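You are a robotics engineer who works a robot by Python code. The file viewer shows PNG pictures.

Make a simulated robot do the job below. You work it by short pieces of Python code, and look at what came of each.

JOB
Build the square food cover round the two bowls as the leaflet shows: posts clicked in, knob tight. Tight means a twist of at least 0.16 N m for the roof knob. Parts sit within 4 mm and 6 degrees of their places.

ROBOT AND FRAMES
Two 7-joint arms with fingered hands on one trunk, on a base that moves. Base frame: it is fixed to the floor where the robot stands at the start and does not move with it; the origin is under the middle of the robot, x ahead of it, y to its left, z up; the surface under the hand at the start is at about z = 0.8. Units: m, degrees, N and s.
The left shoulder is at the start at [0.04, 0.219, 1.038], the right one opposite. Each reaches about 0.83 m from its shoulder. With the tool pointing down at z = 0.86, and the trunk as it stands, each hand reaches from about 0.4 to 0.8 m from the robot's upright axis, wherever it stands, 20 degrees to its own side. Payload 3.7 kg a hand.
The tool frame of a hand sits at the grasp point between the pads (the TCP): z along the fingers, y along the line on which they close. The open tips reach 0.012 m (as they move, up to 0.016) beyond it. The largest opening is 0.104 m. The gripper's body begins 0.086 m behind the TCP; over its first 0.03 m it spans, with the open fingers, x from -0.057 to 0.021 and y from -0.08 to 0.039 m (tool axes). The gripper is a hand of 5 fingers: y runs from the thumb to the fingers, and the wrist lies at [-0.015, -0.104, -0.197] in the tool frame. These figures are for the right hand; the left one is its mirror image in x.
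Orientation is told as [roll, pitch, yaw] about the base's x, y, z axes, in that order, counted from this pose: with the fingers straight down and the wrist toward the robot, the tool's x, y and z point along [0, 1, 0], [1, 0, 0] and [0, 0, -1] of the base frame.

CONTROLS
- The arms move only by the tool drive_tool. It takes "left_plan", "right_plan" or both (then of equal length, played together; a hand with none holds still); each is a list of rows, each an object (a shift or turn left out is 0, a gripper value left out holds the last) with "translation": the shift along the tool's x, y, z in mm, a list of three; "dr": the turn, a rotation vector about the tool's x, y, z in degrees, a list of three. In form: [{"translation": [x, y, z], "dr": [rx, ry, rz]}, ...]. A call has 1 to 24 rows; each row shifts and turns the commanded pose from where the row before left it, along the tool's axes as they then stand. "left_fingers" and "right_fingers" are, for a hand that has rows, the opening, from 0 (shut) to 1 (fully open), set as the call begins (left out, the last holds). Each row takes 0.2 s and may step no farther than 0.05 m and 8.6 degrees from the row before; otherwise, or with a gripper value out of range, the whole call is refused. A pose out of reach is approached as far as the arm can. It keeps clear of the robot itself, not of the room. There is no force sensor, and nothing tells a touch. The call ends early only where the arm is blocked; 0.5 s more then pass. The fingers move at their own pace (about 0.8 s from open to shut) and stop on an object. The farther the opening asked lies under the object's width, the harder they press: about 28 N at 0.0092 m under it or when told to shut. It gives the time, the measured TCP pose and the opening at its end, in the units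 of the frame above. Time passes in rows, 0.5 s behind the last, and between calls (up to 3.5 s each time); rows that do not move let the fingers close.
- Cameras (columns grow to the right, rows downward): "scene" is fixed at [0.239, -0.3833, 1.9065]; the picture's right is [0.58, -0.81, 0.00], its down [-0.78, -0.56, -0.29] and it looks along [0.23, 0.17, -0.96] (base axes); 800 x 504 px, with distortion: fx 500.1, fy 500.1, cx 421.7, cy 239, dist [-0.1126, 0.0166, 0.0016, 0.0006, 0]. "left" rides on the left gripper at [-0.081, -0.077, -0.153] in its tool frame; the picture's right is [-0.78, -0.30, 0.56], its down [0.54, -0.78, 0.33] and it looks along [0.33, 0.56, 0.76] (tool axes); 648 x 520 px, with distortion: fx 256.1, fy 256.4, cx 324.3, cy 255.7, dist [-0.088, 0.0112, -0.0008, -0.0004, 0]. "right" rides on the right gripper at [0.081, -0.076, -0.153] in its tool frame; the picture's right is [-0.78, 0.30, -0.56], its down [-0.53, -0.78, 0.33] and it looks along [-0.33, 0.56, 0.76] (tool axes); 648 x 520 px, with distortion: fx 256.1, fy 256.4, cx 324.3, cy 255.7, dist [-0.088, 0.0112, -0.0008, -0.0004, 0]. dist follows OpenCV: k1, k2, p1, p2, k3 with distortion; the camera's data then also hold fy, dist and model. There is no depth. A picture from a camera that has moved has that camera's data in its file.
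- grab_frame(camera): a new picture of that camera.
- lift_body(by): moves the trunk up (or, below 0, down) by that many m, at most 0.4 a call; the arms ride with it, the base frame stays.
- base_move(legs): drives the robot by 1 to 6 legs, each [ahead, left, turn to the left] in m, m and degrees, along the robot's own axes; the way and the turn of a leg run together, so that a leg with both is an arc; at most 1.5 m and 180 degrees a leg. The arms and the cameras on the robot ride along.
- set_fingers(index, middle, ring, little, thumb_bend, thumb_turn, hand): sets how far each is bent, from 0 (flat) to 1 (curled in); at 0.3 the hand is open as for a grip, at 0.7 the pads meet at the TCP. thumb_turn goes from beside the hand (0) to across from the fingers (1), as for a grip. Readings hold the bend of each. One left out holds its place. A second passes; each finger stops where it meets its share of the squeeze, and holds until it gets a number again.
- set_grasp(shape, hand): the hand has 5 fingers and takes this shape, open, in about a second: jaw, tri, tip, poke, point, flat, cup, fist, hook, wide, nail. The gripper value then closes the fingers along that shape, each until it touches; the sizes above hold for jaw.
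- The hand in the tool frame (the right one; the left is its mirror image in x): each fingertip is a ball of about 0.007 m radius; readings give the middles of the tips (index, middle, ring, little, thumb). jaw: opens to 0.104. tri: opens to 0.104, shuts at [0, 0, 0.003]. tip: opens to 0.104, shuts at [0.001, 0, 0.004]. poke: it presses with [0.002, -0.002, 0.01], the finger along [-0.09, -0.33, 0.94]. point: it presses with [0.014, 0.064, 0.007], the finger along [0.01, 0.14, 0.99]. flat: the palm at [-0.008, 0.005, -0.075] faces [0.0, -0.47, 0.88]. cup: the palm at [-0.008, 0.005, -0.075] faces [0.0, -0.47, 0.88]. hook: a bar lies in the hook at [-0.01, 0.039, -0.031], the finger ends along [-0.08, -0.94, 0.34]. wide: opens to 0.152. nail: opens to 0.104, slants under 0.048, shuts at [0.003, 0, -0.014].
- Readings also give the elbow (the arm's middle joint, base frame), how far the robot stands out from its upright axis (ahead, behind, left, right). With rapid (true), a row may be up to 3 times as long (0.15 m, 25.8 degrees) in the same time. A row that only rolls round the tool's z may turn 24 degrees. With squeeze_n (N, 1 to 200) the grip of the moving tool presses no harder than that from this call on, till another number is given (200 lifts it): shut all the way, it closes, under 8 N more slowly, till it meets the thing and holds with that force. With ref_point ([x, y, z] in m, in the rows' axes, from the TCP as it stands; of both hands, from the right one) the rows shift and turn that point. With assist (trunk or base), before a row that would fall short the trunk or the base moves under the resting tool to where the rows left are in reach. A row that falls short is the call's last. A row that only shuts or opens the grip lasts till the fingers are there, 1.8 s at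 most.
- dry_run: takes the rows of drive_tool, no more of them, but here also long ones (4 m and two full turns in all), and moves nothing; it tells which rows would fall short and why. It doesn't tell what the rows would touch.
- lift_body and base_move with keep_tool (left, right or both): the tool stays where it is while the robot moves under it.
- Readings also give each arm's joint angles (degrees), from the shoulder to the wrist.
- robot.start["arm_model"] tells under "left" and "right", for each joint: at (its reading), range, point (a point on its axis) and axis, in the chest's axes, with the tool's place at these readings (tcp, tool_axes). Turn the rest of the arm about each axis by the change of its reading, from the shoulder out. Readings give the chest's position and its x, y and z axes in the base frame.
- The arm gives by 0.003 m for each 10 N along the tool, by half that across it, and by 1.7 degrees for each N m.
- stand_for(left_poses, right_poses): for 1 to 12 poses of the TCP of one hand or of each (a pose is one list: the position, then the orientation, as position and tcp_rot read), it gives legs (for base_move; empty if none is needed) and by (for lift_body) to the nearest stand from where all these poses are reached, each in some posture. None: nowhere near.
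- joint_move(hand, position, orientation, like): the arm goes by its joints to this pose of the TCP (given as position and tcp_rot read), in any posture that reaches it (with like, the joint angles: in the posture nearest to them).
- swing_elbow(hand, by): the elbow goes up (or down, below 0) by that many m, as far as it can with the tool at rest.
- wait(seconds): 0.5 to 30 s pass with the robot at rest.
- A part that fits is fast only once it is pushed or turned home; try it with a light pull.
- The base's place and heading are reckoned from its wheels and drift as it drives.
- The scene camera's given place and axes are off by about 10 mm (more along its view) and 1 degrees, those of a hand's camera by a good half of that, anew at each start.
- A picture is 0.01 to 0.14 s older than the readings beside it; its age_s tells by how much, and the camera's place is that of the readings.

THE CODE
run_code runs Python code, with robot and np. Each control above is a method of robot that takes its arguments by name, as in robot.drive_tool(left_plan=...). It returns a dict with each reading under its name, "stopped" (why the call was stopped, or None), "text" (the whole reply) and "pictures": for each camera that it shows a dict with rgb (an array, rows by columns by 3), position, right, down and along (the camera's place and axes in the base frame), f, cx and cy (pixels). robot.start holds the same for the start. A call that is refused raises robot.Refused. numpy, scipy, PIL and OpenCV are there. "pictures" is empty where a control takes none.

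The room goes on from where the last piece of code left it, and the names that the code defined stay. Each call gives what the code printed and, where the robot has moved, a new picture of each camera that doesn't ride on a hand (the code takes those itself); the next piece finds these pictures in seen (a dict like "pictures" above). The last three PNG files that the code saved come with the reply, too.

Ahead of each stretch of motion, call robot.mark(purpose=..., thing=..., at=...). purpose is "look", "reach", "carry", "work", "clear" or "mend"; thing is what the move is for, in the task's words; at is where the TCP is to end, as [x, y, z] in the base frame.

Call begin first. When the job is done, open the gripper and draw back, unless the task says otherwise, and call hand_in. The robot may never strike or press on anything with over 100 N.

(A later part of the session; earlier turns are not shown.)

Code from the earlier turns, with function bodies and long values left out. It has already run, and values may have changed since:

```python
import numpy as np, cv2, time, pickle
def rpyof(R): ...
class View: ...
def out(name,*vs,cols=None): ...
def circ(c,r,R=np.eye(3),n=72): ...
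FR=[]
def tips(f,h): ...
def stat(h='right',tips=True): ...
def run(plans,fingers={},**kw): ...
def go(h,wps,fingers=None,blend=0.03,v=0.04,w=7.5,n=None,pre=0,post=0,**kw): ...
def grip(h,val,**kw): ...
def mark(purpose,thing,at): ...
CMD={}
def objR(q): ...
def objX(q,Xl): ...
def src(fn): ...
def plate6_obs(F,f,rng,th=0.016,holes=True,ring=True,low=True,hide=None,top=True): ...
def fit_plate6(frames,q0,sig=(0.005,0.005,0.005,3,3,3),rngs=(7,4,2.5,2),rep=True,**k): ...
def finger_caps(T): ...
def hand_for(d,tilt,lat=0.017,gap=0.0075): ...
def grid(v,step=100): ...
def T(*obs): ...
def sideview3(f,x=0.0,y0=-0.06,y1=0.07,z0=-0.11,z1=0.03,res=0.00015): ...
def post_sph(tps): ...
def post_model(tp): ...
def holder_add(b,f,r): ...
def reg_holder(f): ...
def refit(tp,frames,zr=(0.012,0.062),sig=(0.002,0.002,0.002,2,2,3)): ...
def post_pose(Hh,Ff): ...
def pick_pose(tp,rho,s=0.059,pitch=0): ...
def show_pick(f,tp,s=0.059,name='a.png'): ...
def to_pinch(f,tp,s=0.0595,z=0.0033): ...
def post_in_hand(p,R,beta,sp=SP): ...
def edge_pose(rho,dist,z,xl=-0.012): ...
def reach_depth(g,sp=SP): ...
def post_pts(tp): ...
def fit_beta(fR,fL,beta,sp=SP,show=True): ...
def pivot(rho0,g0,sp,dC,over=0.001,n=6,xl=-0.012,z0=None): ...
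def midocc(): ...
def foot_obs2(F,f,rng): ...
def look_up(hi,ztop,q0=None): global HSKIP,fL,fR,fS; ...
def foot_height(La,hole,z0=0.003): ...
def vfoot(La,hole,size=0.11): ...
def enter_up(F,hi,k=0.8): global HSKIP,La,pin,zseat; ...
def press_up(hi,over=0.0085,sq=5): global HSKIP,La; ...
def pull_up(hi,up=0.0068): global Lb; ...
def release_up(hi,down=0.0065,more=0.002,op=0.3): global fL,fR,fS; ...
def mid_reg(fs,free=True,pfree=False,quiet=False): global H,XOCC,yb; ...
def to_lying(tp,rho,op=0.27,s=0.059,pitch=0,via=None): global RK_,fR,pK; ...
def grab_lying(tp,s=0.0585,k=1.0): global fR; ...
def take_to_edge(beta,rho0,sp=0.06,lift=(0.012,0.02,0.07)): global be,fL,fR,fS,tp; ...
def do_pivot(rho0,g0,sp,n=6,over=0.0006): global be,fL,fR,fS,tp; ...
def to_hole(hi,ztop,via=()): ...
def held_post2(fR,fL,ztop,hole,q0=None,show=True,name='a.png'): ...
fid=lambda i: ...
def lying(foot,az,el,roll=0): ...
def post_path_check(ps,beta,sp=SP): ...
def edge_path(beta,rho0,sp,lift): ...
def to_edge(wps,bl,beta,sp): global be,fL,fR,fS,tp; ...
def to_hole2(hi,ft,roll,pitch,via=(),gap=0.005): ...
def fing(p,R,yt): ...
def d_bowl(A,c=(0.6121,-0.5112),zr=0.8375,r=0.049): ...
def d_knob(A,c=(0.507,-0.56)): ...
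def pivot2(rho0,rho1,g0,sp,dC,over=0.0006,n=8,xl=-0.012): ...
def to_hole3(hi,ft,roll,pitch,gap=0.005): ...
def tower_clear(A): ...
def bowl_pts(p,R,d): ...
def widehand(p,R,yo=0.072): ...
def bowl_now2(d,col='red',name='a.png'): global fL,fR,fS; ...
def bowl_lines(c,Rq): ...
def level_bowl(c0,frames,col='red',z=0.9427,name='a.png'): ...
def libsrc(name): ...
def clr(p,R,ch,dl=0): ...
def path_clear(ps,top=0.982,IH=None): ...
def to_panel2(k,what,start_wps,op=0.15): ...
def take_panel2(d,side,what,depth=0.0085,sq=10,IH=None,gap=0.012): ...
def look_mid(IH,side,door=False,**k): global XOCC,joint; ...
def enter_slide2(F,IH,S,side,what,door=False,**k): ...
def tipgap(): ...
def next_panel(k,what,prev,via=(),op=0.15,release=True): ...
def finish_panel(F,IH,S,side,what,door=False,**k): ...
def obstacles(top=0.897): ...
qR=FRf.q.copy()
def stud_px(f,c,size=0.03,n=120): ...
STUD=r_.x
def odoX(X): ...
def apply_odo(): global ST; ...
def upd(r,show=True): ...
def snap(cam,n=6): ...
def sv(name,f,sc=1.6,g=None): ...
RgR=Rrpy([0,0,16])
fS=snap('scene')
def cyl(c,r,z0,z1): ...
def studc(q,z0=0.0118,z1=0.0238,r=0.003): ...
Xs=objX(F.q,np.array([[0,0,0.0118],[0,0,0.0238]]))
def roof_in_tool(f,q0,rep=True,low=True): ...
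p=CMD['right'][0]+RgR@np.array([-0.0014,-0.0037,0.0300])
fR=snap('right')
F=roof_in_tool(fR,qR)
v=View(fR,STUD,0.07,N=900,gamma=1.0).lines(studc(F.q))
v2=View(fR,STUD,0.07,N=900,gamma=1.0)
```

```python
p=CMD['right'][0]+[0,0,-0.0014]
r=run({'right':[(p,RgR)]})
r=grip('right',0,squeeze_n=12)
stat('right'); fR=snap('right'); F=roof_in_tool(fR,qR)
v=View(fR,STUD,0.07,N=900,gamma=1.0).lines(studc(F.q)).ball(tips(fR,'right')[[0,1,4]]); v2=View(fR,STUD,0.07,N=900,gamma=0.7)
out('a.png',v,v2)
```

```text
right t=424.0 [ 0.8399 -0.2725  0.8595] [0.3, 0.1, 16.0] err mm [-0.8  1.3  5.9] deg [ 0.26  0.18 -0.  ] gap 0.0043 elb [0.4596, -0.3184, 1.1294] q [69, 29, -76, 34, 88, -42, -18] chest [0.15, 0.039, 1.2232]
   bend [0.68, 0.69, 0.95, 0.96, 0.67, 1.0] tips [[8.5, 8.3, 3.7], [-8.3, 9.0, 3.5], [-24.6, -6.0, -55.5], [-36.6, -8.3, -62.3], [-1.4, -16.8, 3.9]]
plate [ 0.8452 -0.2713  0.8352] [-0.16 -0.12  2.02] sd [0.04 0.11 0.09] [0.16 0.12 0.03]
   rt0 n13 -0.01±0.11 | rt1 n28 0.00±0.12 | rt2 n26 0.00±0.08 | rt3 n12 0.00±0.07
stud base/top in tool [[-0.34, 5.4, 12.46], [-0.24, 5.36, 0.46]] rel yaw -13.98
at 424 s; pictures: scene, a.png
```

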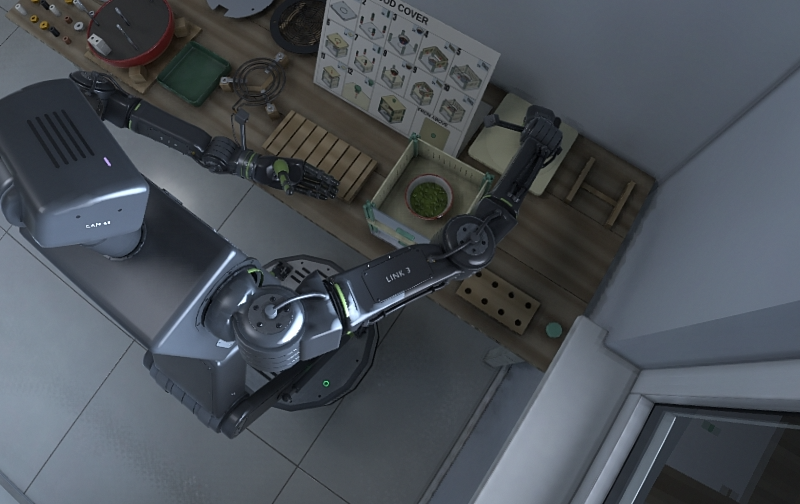

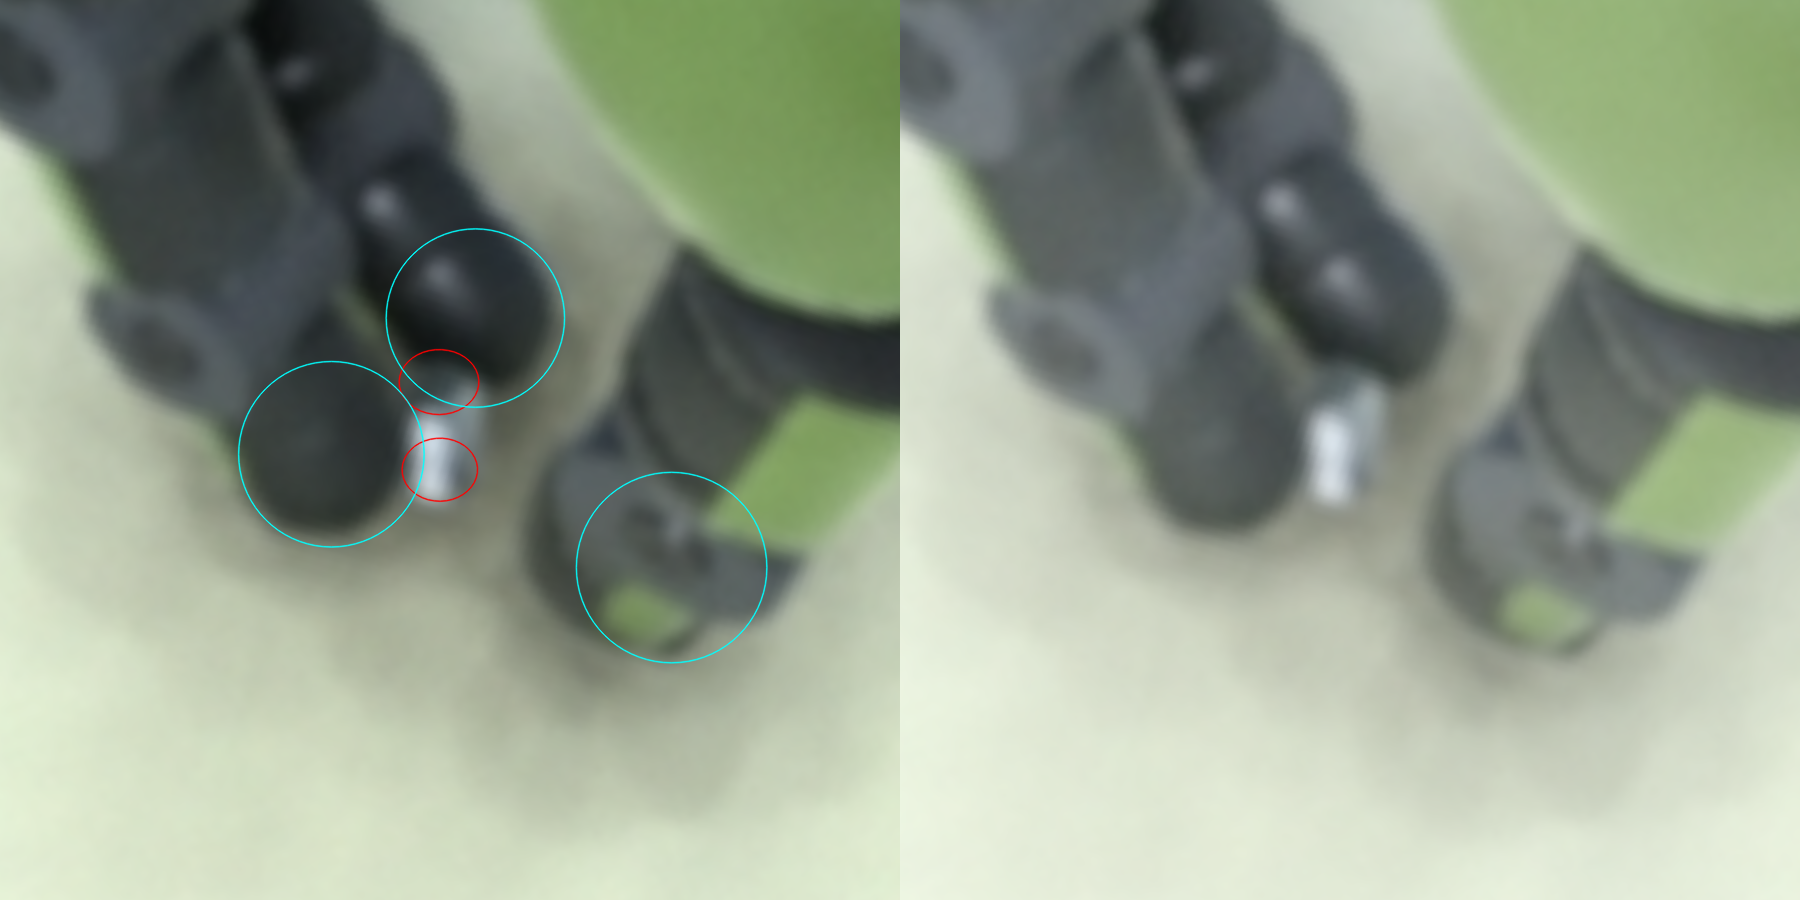

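```python
p=CMD['right'][0]+[0,0,0.0019]
r=run({'right':[(p,RgR)]*3})
stat('right'); fR=snap('right'); F=roof_in_tool(fR,F.q)
v=View(fR,STUD,0.07,N=900,gamma=1.0).lines(studc(F.q)).ball(tips(fR,'right')[[0,1,4]]); v2=View(fR,STUD,0.07,N=900,gamma=0.7)
out('a.png',v,v2)
```

```text
right t=425.2 [ 0.8404 -0.2711  0.8569] [0.1, -0.1, 16.1] err mm [-0.3  2.7  1.4] deg [ 0.12 -0.07  0.1 ] gap 0.0001 elb [0.4557, -0.3206, 1.1247] q [69, 30, -76, 35, 87, -41, -17] chest [0.1515, 0.0392, 1.2231]
   bend [0.72, 0.72, 0.99, 1.0, 0.72, 1.0] tips [[8.5, -1.2, 2.2], [-9.0, -0.3, 3.5], [-24.3, -6.6, -60.6], [-36.0, -9.0, -67.6], [-0.2, -1.0, 0.8]]
plate [ 0.8513 -0.2691  0.835 ] [-0.42 -0.12  2.19] sd [0.04 0.15 0.12] [0.21 0.13 0.03]
   rt0 n11 -0.01±0.10 | rt1 n28 0.04±0.15 | rt2 n28 0.00±0.08 | rt3 n12 -0.02±0.09
stud base/top in tool [[-1.02, 11.02, 10.1], [-0.91, 11.04, -1.9]] rel yaw -13.91
at 425 s; pictures: scene, a.png
```

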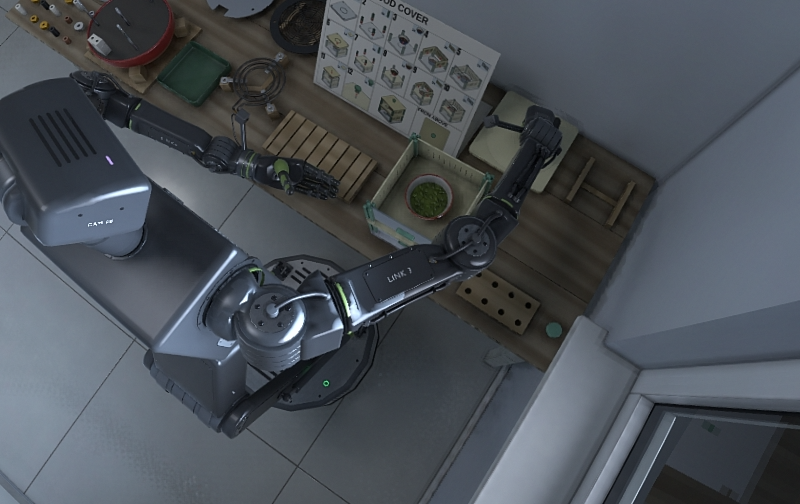

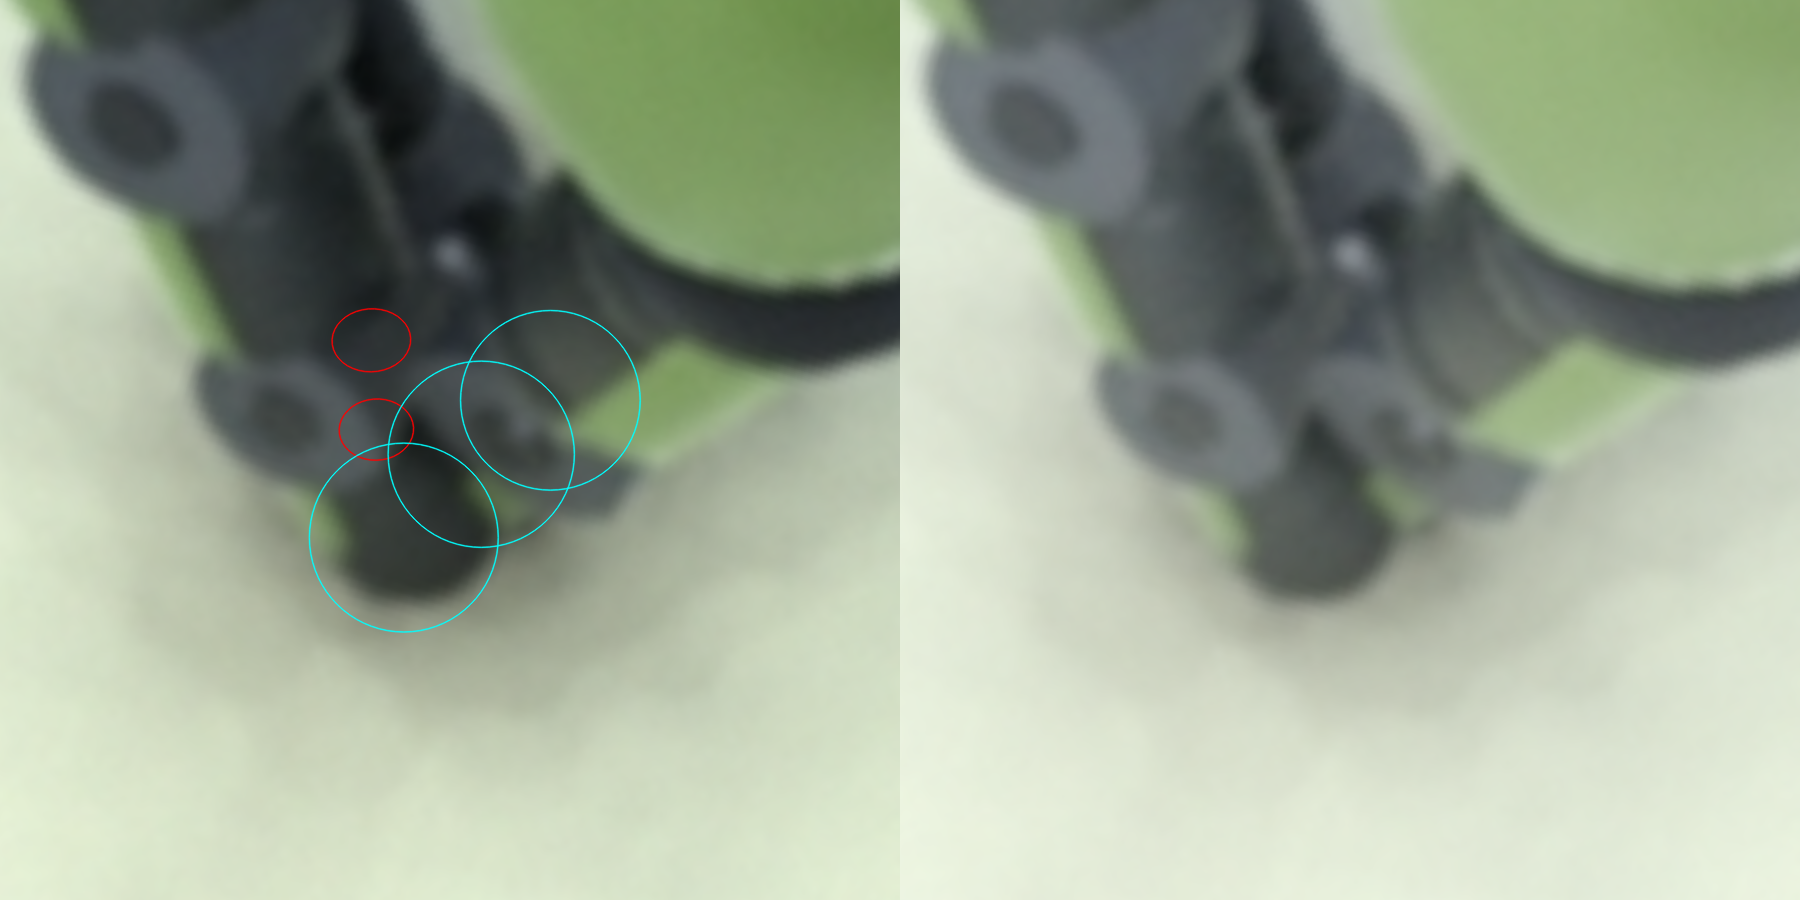

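```python
fS=snap('scene',10); fL=snap('left',10)
print(fid.__name__, fS['id'])
F2=fit_plate6([fS],F.q,th=0.010,holes=False,ring=False)
def roofl(q,th=0.010):
    h=0.1003; P=np.array([[h,h,0],[h,-h,0],[-h,-h,0],[-h,h,0],[h,h,0]]); return [objX(q,P),objX(q,P-[0,0,th])]
fLp=[f for f in FR if f['cam']=='left'][-2]
c=np.array([0.80,-0.2,0.83])
v=View(fL,c,0.2,N=800,gamma=0.7).lines(roofl(F.q)); v0=View(fLp,c,0.2,N=800,gamma=0.7).lines(roofl(qR))
out('a.png',v0,v)
for f in FR[-9:]:
    if f['cam']=='right':
        print(f['id'],f['st']['clock'],f['tp'].round(4))
```

```text
<lambda> 489
plate [ 0.8517 -0.2686  0.8322] [0.14 0.01 2.09] sd [1.77 0.17 1.42] [0.46 1.18 0.15]
   st0 n11 -0.00±0.06 | st1 n20 -0.00±0.06 | st3 n28 -0.00±0.06
482 419.6 [ 0.5749 -0.1941  1.0214]
484 422.0 [ 0.844  -0.2706  0.8878]
486 423.0 [ 0.8411 -0.2724  0.8582]
487 424.0 [ 0.8399 -0.2725  0.8595]
488 425.2 [ 0.8404 -0.2711  0.8569]
at 425 s; pictures: a.png
```

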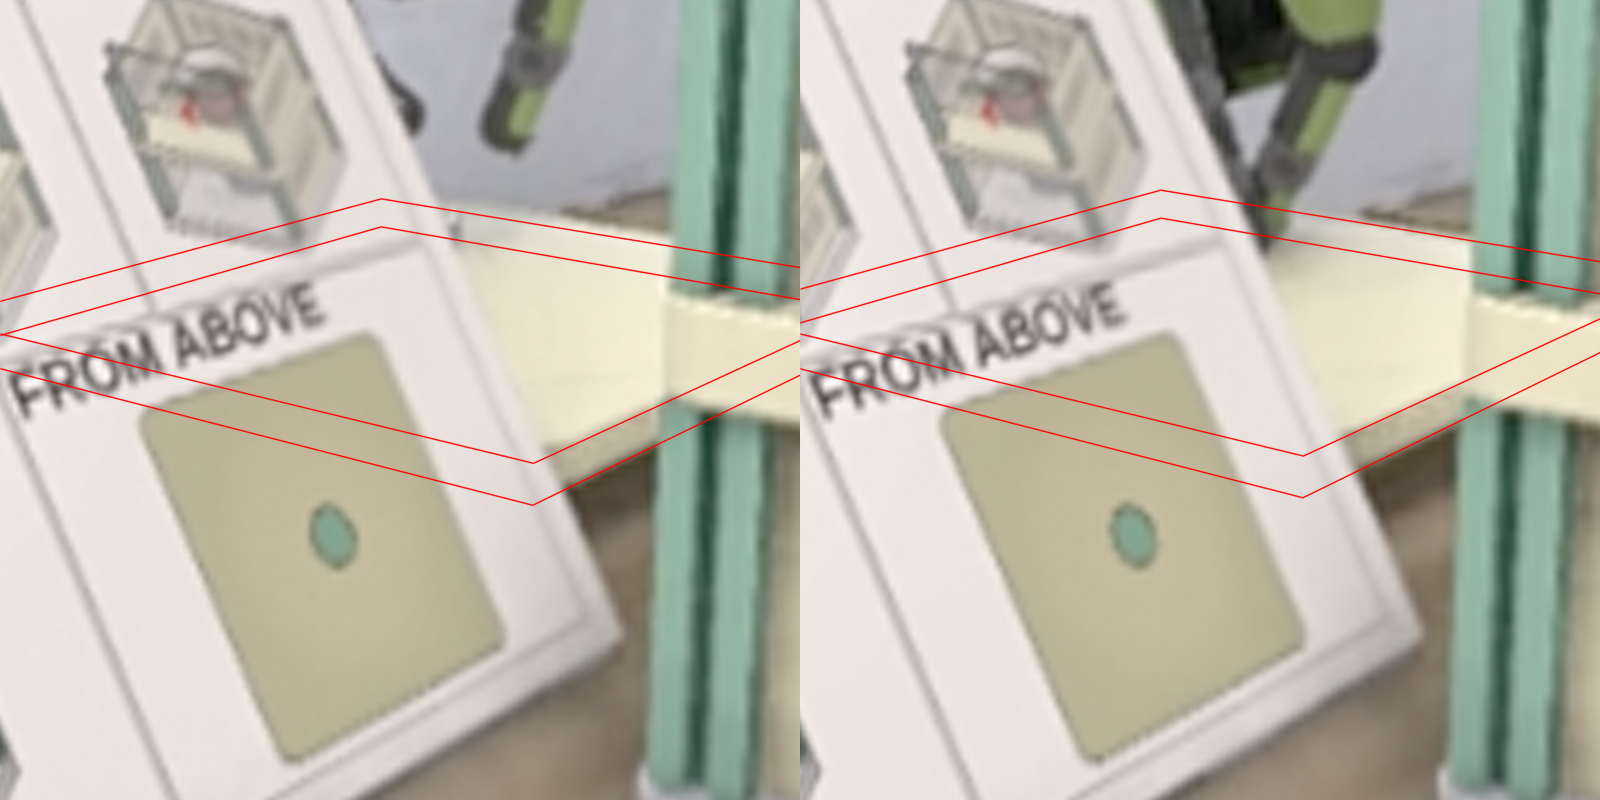

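```python
qR1=F.q.copy()
mark('mend','roof',CMD['right'][0]+[0.008,0.002,0.02])
p=CMD['right'][0]+[0,0,0.007]
r=go('right',[(p,RgR)],v=0.004)
stat('right'); fR=snap('right'); F=roof_in_tool(fR,qR1)
v=View(fR,STUD,0.07,N=900,gamma=1.0).lines(studc(F.q)).ball(tips(fR,'right')[[0,1,4]]); v2=View(fR,STUD,0.07,N=900,gamma=0.7)
out('a.png',v,v2)
```

```text
right t=426.9 [ 0.8409 -0.2715  0.8642] [0.1, -0.1, 16.1] err mm [0.2 2.3 1.7] deg [ 0.12 -0.07  0.1 ] gap 0.0001 elb [0.45810000000000006, -0.3266, 1.1328] q [71, 31, -80, 38, 89, -40, -15] chest [0.1522, 0.0391, 1.2216]
   bend [0.71, 0.72, 1.0, 1.0, 0.7, 1.0] tips [[7.9, 0.4, 3.3], [-9.0, 0.2, 3.2], [-25.3, -5.4, -63.2], [-37.3, -6.2, -69.2], [-0.2, -1.0, 0.8]]
plate [ 0.85   -0.27    0.8336] [-0.22 -0.03  2.17] sd [0.04 0.15 0.13] [0.21 0.13 0.03]
   rt0 n11 -0.01±0.11 | rt1 n28 0.00±0.14 | rt2 n28 0.01±0.10 | rt3 n14 -0.01±0.10
stud base/top in tool [[-1.03, 9.16, 18.86], [-0.96, 9.19, 6.86]] rel yaw -13.93
at 427 s; pictures: scene, a.png
```

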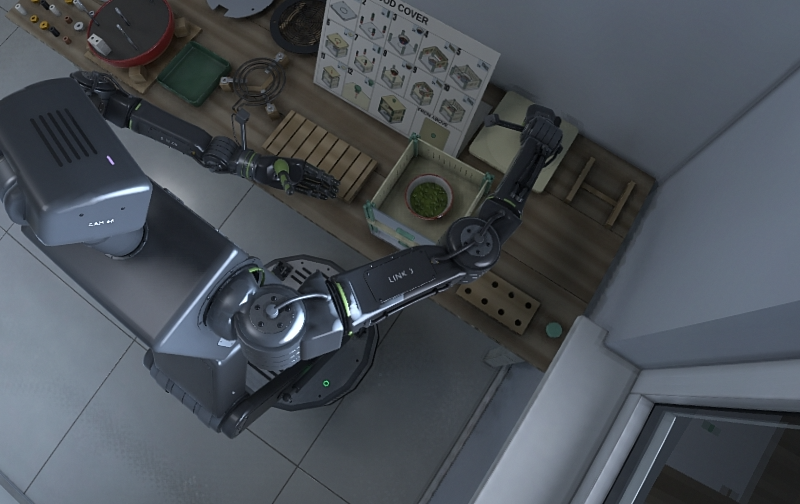

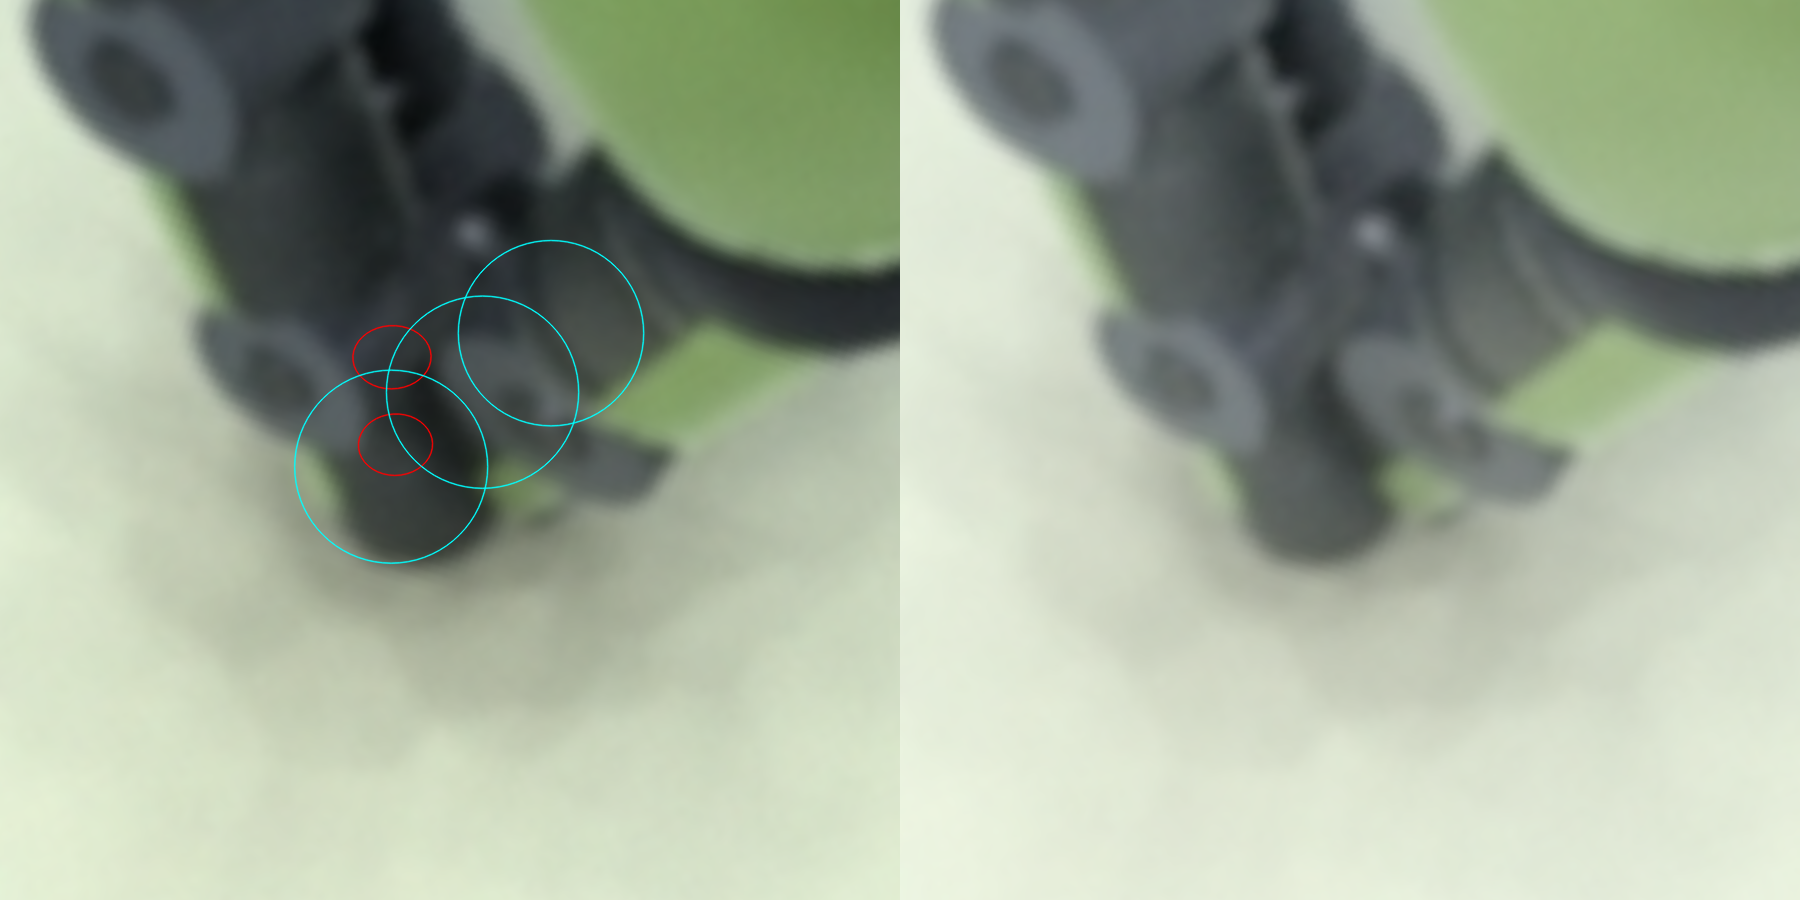

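```python
qR1=F.q.copy()
p0=CMD['right'][0]; p1=p0+[0,0,0.008]; p2=p0+RgR@np.array([-0.002,0.009,-0.012])
r=go('right',[(p1,RgR),(p2,RgR)],blend=0.004,v=0.01)
r=upd(robot.set_grasp(shape='tip',hand='right'))
stat('right')
r=grip('right',0.14)
stat('right'); fR=snap('right'); F=roof_in_tool(fR,qR1); fL=snap('left')
v=View(fR,STUD+[0.006,0,0.01],0.07,N=900,gamma=1.0).lines(studc(F.q)).ball(tips(fR,'right')[[0,4]]); v2=View(fL,STUD+[0.006,0,0.015],0.08,N=900,gamma=0.7).ball(tips(fR,'right')[[0,4]])
out('a.png',v,v2)
```

```text
right t=428.9 [ 0.8494 -0.2723  0.8755] [0.1, -0.1, 16.1] err mm [-0.5  1.   1. ] deg [ 0.12 -0.07  0.1 ] gap 0.096 elb [0.4619, -0.3163, 1.139] q [72, 29, -79, 34, 90, -42, -18] chest [0.1523, 0.0392, 1.2216]
   bend [0.32, 0.92, 0.96, 0.99, 0.33, 0.99] tips [[1.2, 55.6, 3.2], [-8.8, -3.6, -45.9], [-25.6, -6.7, -56.7], [-37.1, -8.7, -65.1], [-0.3, -56.2, 2.2]]
right t=431.0 [ 0.8494 -0.2724  0.8755] [0.1, -0.1, 16.1] err mm [-0.5  0.9  1. ] deg [ 0.12 -0.07  0.1 ] gap 0.014 elb [0.4619, -0.3163, 1.139] q [72, 29, -79, 34, 90, -42, -18] chest [0.1523, 0.0392, 1.2216]
   bend [0.64, 0.93, 0.95, 0.96, 0.65, 1.0] tips [[0.3, 14.2, 4.2], [-9.1, -3.8, -47.7], [-24.6, -6.6, -54.8], [-35.8, -8.2, -62.4], [0.2, -16.1, 2.3]]
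plate [ 0.8515 -0.2699  0.835 ] [-0.39 -0.07  2.19] sd [0.05 0.14 0.12] [0.21 0.13 0.03]
   rt0 n11 0.01±0.18 | rt1 n27 0.00±0.13 | rt2 n28 0.00±0.09 | rt3 n13 -0.00±0.06
stud base/top in tool [[1.8, 2.68, 28.75], [1.9, 2.71, 16.75]] rel yaw -13.91
at 431 s; pictures: scene, a.png
```

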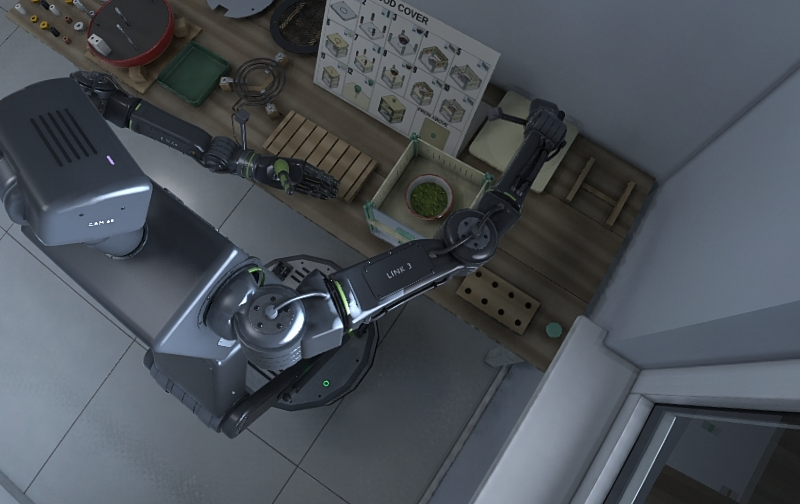

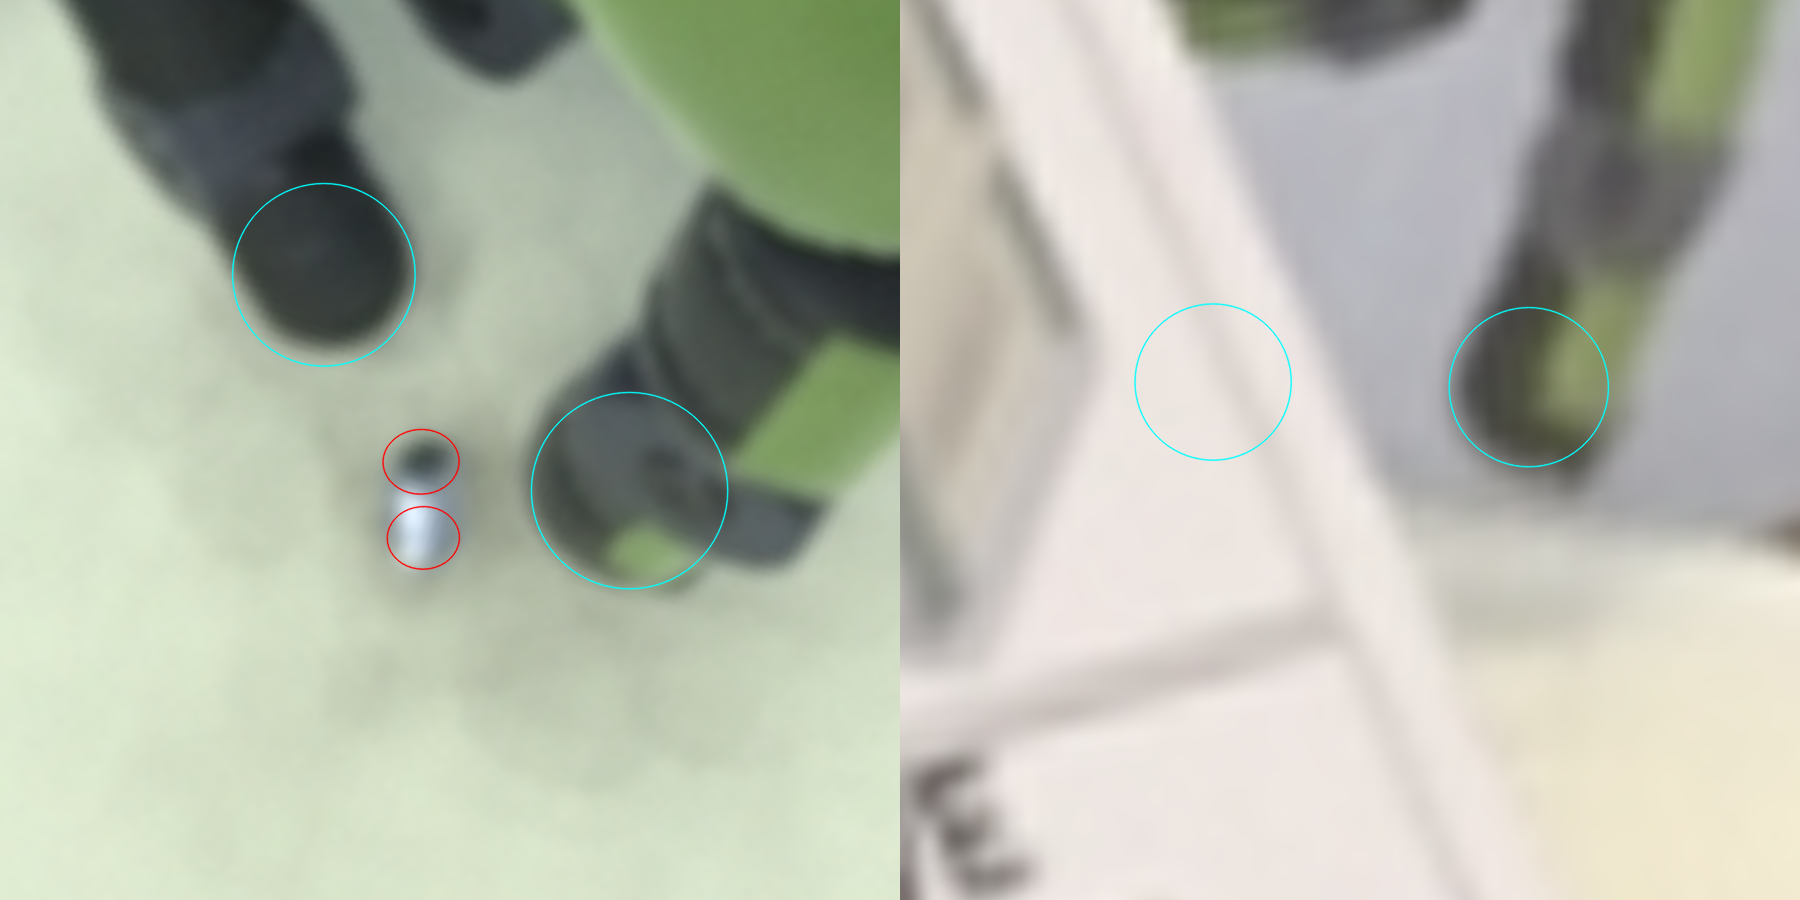

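```python
mark('reach','roof',[0.851,-0.270,0.859])
def to_stud(F,f,goal):
    Xs=objX(F.q,np.array([[0,0,0.0118]]))[0]; t=(Xs-f['tp'])@f['tR']
    return CMD['right'][0]+CMD['right'][1]@(t-np.array(goal)/1000)
p=to_stud(F,fR,[0.4,-0.5,13.0])
r=go('right',[(p+[0,0,0.011],RgR),(p,RgR)],blend=0.003,v=0.008,post=1)
stat('right'); fR=snap('right'); F=roof_in_tool(fR,F.q)
v=View(fR,STUD+[0.006,0,0.0],0.05,N=900,gamma=1.0).lines(studc(F.q)).ball(tips(fR,'right')[[0,4]]); v2=View(fR,STUD+[0.006,0,0.0],0.05,N=900,gamma=0.7)
out('a.png',v,v2)
```

```text
right t=432.2 [ 0.8509 -0.2703  0.8595] [0.1, -0.1, 16.1] err mm [-1.6  0.8  0.8] deg [ 0.12 -0.07  0.1 ] gap 0.0144 elb [0.46620000000000006, -0.2992, 1.1289] q [71, 26, -77, 27, 92, -41, -23] chest [0.1523, 0.0393, 1.2216]
   bend [0.64, 0.93, 0.95, 0.96, 0.65, 1.0] tips [[0.3, 14.2, 4.2], [-9.1, -3.8, -47.7], [-24.6, -6.6, -54.8], [-35.8, -8.2, -62.4], [-0.4, -14.5, 3.5]]
plate [ 0.8507 -0.27    0.8337] [-0.13  0.    2.17] sd [0.05 0.11 0.1 ] [0.16 0.12 0.03]
   rt0 n12 -0.02±0.16 | rt1 n28 0.00±0.14 | rt2 n24 -0.00±0.06 | rt3 n12 0.01±0.07
stud base/top in tool [[0.36, -0.07, 13.98], [0.4, -0.05, 1.98]] rel yaw -13.93
at 432 s; pictures: scene, a.png
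```

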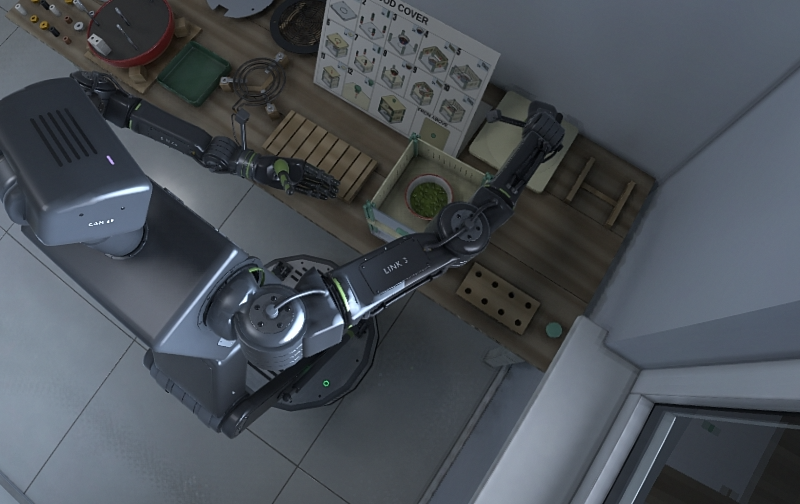

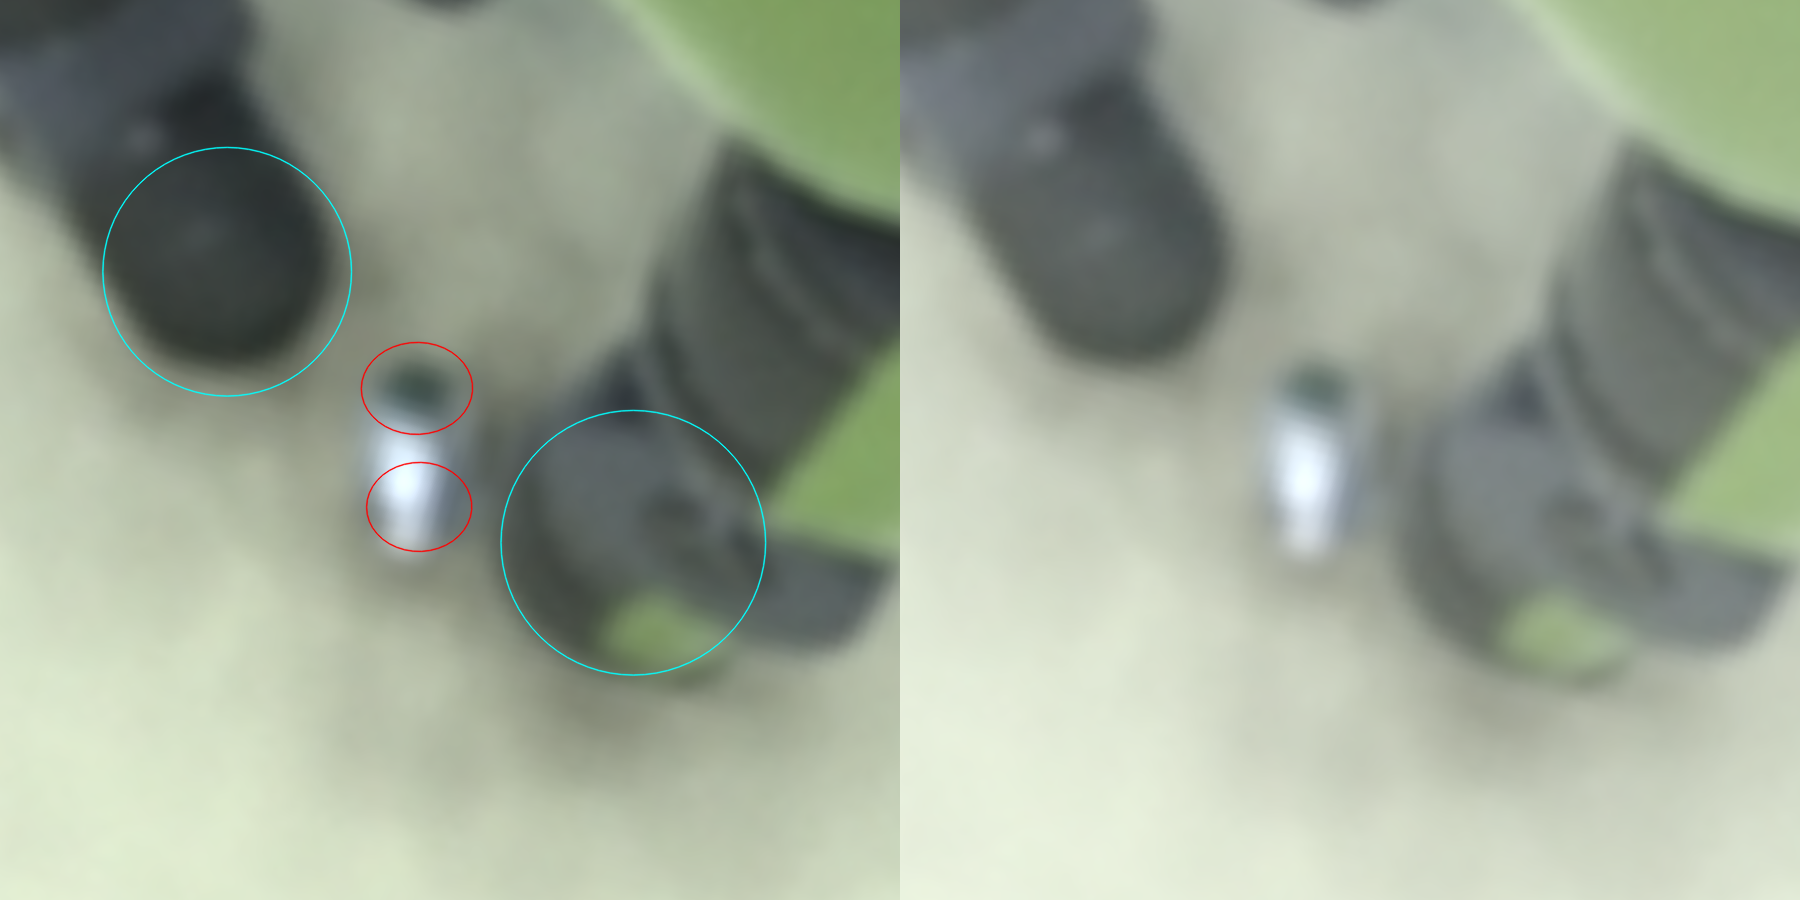

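```python
p=CMD['right'][0]+RgR@np.array([0,0.0004,0.0016])
r=run({'right':[(p,RgR)]})
r=grip('right',0,squeeze_n=14)
stat('right'); fR=snap('right'); F=roof_in_tool(fR,F.q)
v=View(fR,STUD+[0.006,0,0.0],0.05,N=900,gamma=1.0).lines(studc(F.q)).ball(tips(fR,'right')[[0,4]]); v2=View(fR,STUD+[0.006,0,0.0],0.05,N=900,gamma=0.7)
out('a.png',v,v2)
```

```text
right t=433.4 [ 0.8514 -0.2711  0.8588] [0.3, 0.1, 16.0] err mm [-1.5 -0.1  1.7] deg [ 0.26  0.18 -0.  ] gap 0.0 elb [0.4717, -0.2963, 1.1309] q [71, 25, -76, 26, 92, -42, -24] chest [0.1516, 0.0396, 1.2219]
   bend [0.67, 0.93, 0.95, 0.96, 0.69, 1.0] tips [[1.7, 7.6, 4.9], [-9.1, -3.8, -47.7], [-24.6, -6.6, -54.8], [-35.8, -8.2, -62.4], [0.3, -11.0, 4.5]]
plate [ 0.8511 -0.2699  0.8344] [-0.27 -0.02  2.17] sd [0.05 0.13 0.12] [0.18 0.12 0.03]
   rt0 n10 -0.03±0.15 | rt1 n28 0.02±0.12 | rt2 n24 0.01±0.09 | rt3 n13 -0.00±0.05
stud base/top in tool [[1.26, 0.06, 12.6], [1.38, 0.05, 0.6]] rel yaw -13.83
at 433 s; pictures: scene, a.png
```

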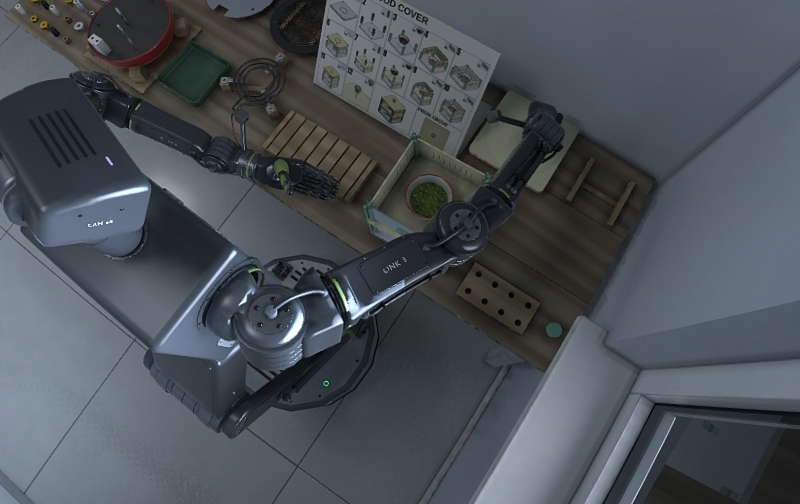

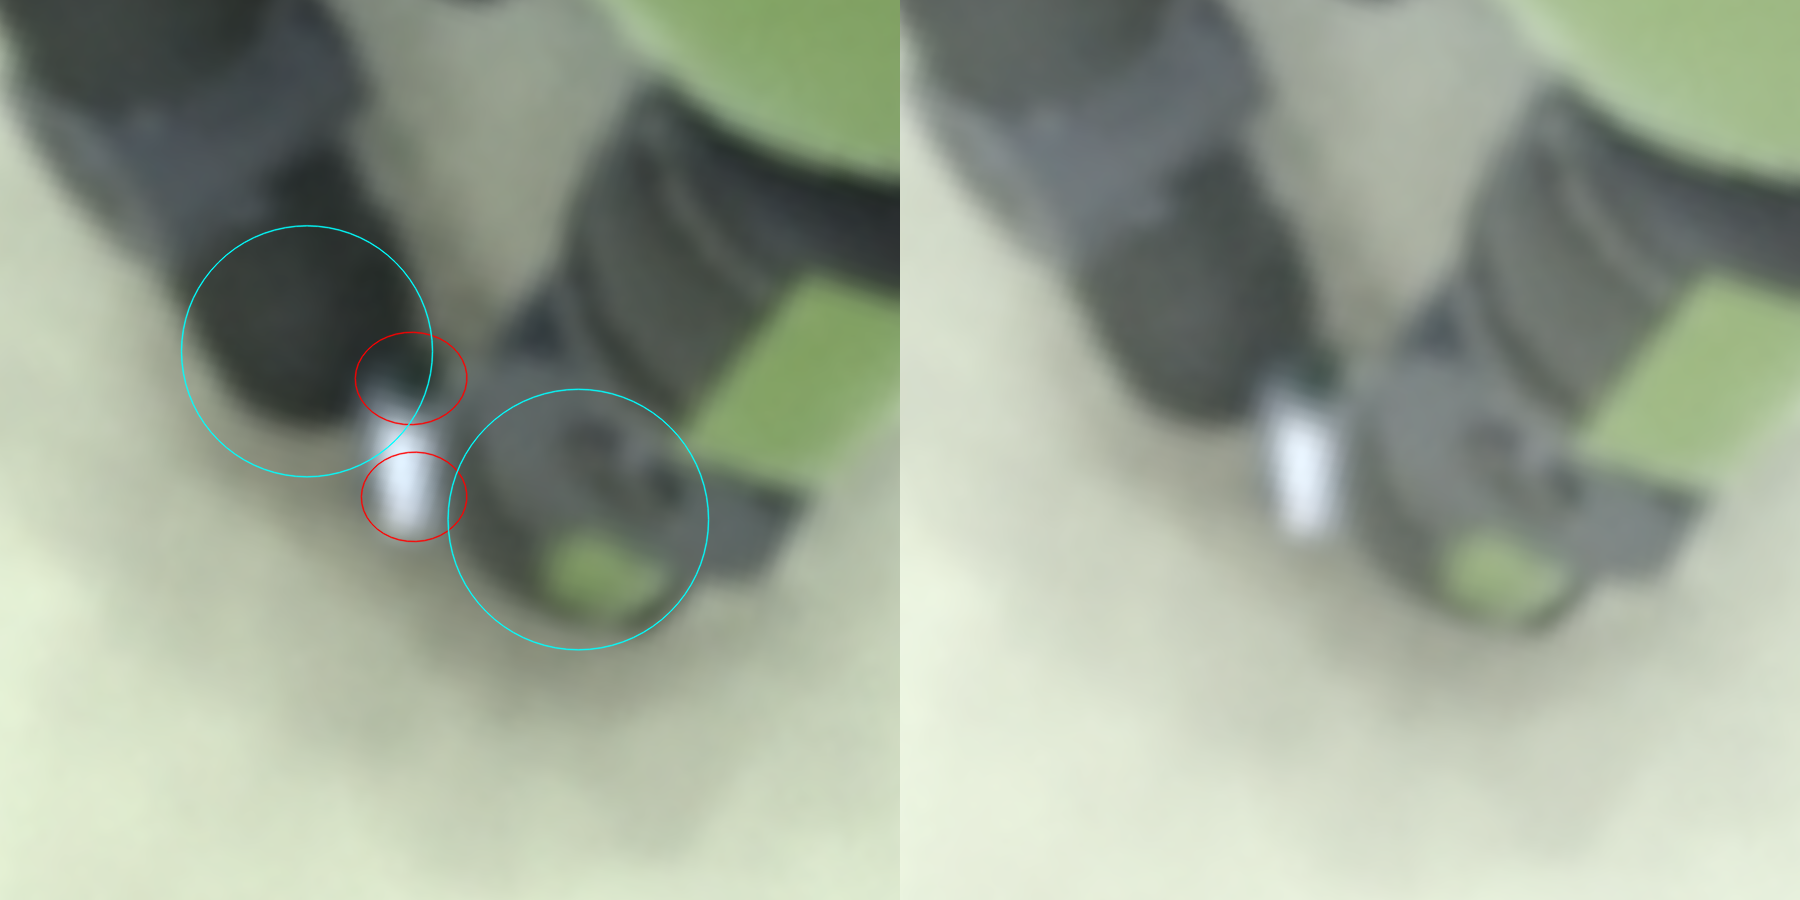

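```python
mark('carry','roof',[0.563,-0.189,1.01])
p=CMD['right'][0]+[0,0,0.007]
r=go('right',[(p,RgR)],v=0.004)
stat('right'); fR=snap('right'); F=roof_in_tool(fR,F.q+[0,0,0.006,0,0,0])
v=View(fR,fR['tp']-[0,0,0.007],0.05,N=900,gamma=1.0).lines(studc(F.q)); v2=View(fR,F.q[:3],0.33,N=900,gamma=0.7).lines(roofl(F.q))
out('a.png',v,v2)
```

```text
right t=434.3 [ 0.8536 -0.2706  0.8648] [0.3, -0.1, 16.1] err mm [0.7 0.4 0.7] deg [ 0.32 -0.01  0.1 ] gap 0.0 elb [0.4691000000000001, -0.3014, 1.1327] q [71, 26, -77, 28, 91, -42, -22] chest [0.1524, 0.0392, 1.2219]
   bend [0.7, 0.94, 0.96, 0.97, 0.7, 1.0] tips [[1.6, 5.0, 3.8], [-9.1, -3.7, -48.1], [-25.5, -7.2, -56.9], [-35.5, -7.5, -62.4], [-1.9, -4.3, 1.2]]
plate [ 0.8511 -0.2699  0.8404] [-0.27 -0.02  2.17] sd [5. 5. 5.] [3. 3. 3.]
   
stud base/top in tool [[1.39, -2.24, 12.6], [1.51, -2.2, 0.6]] rel yaw -13.93
at 434 s; pictures: scene, a.png
```

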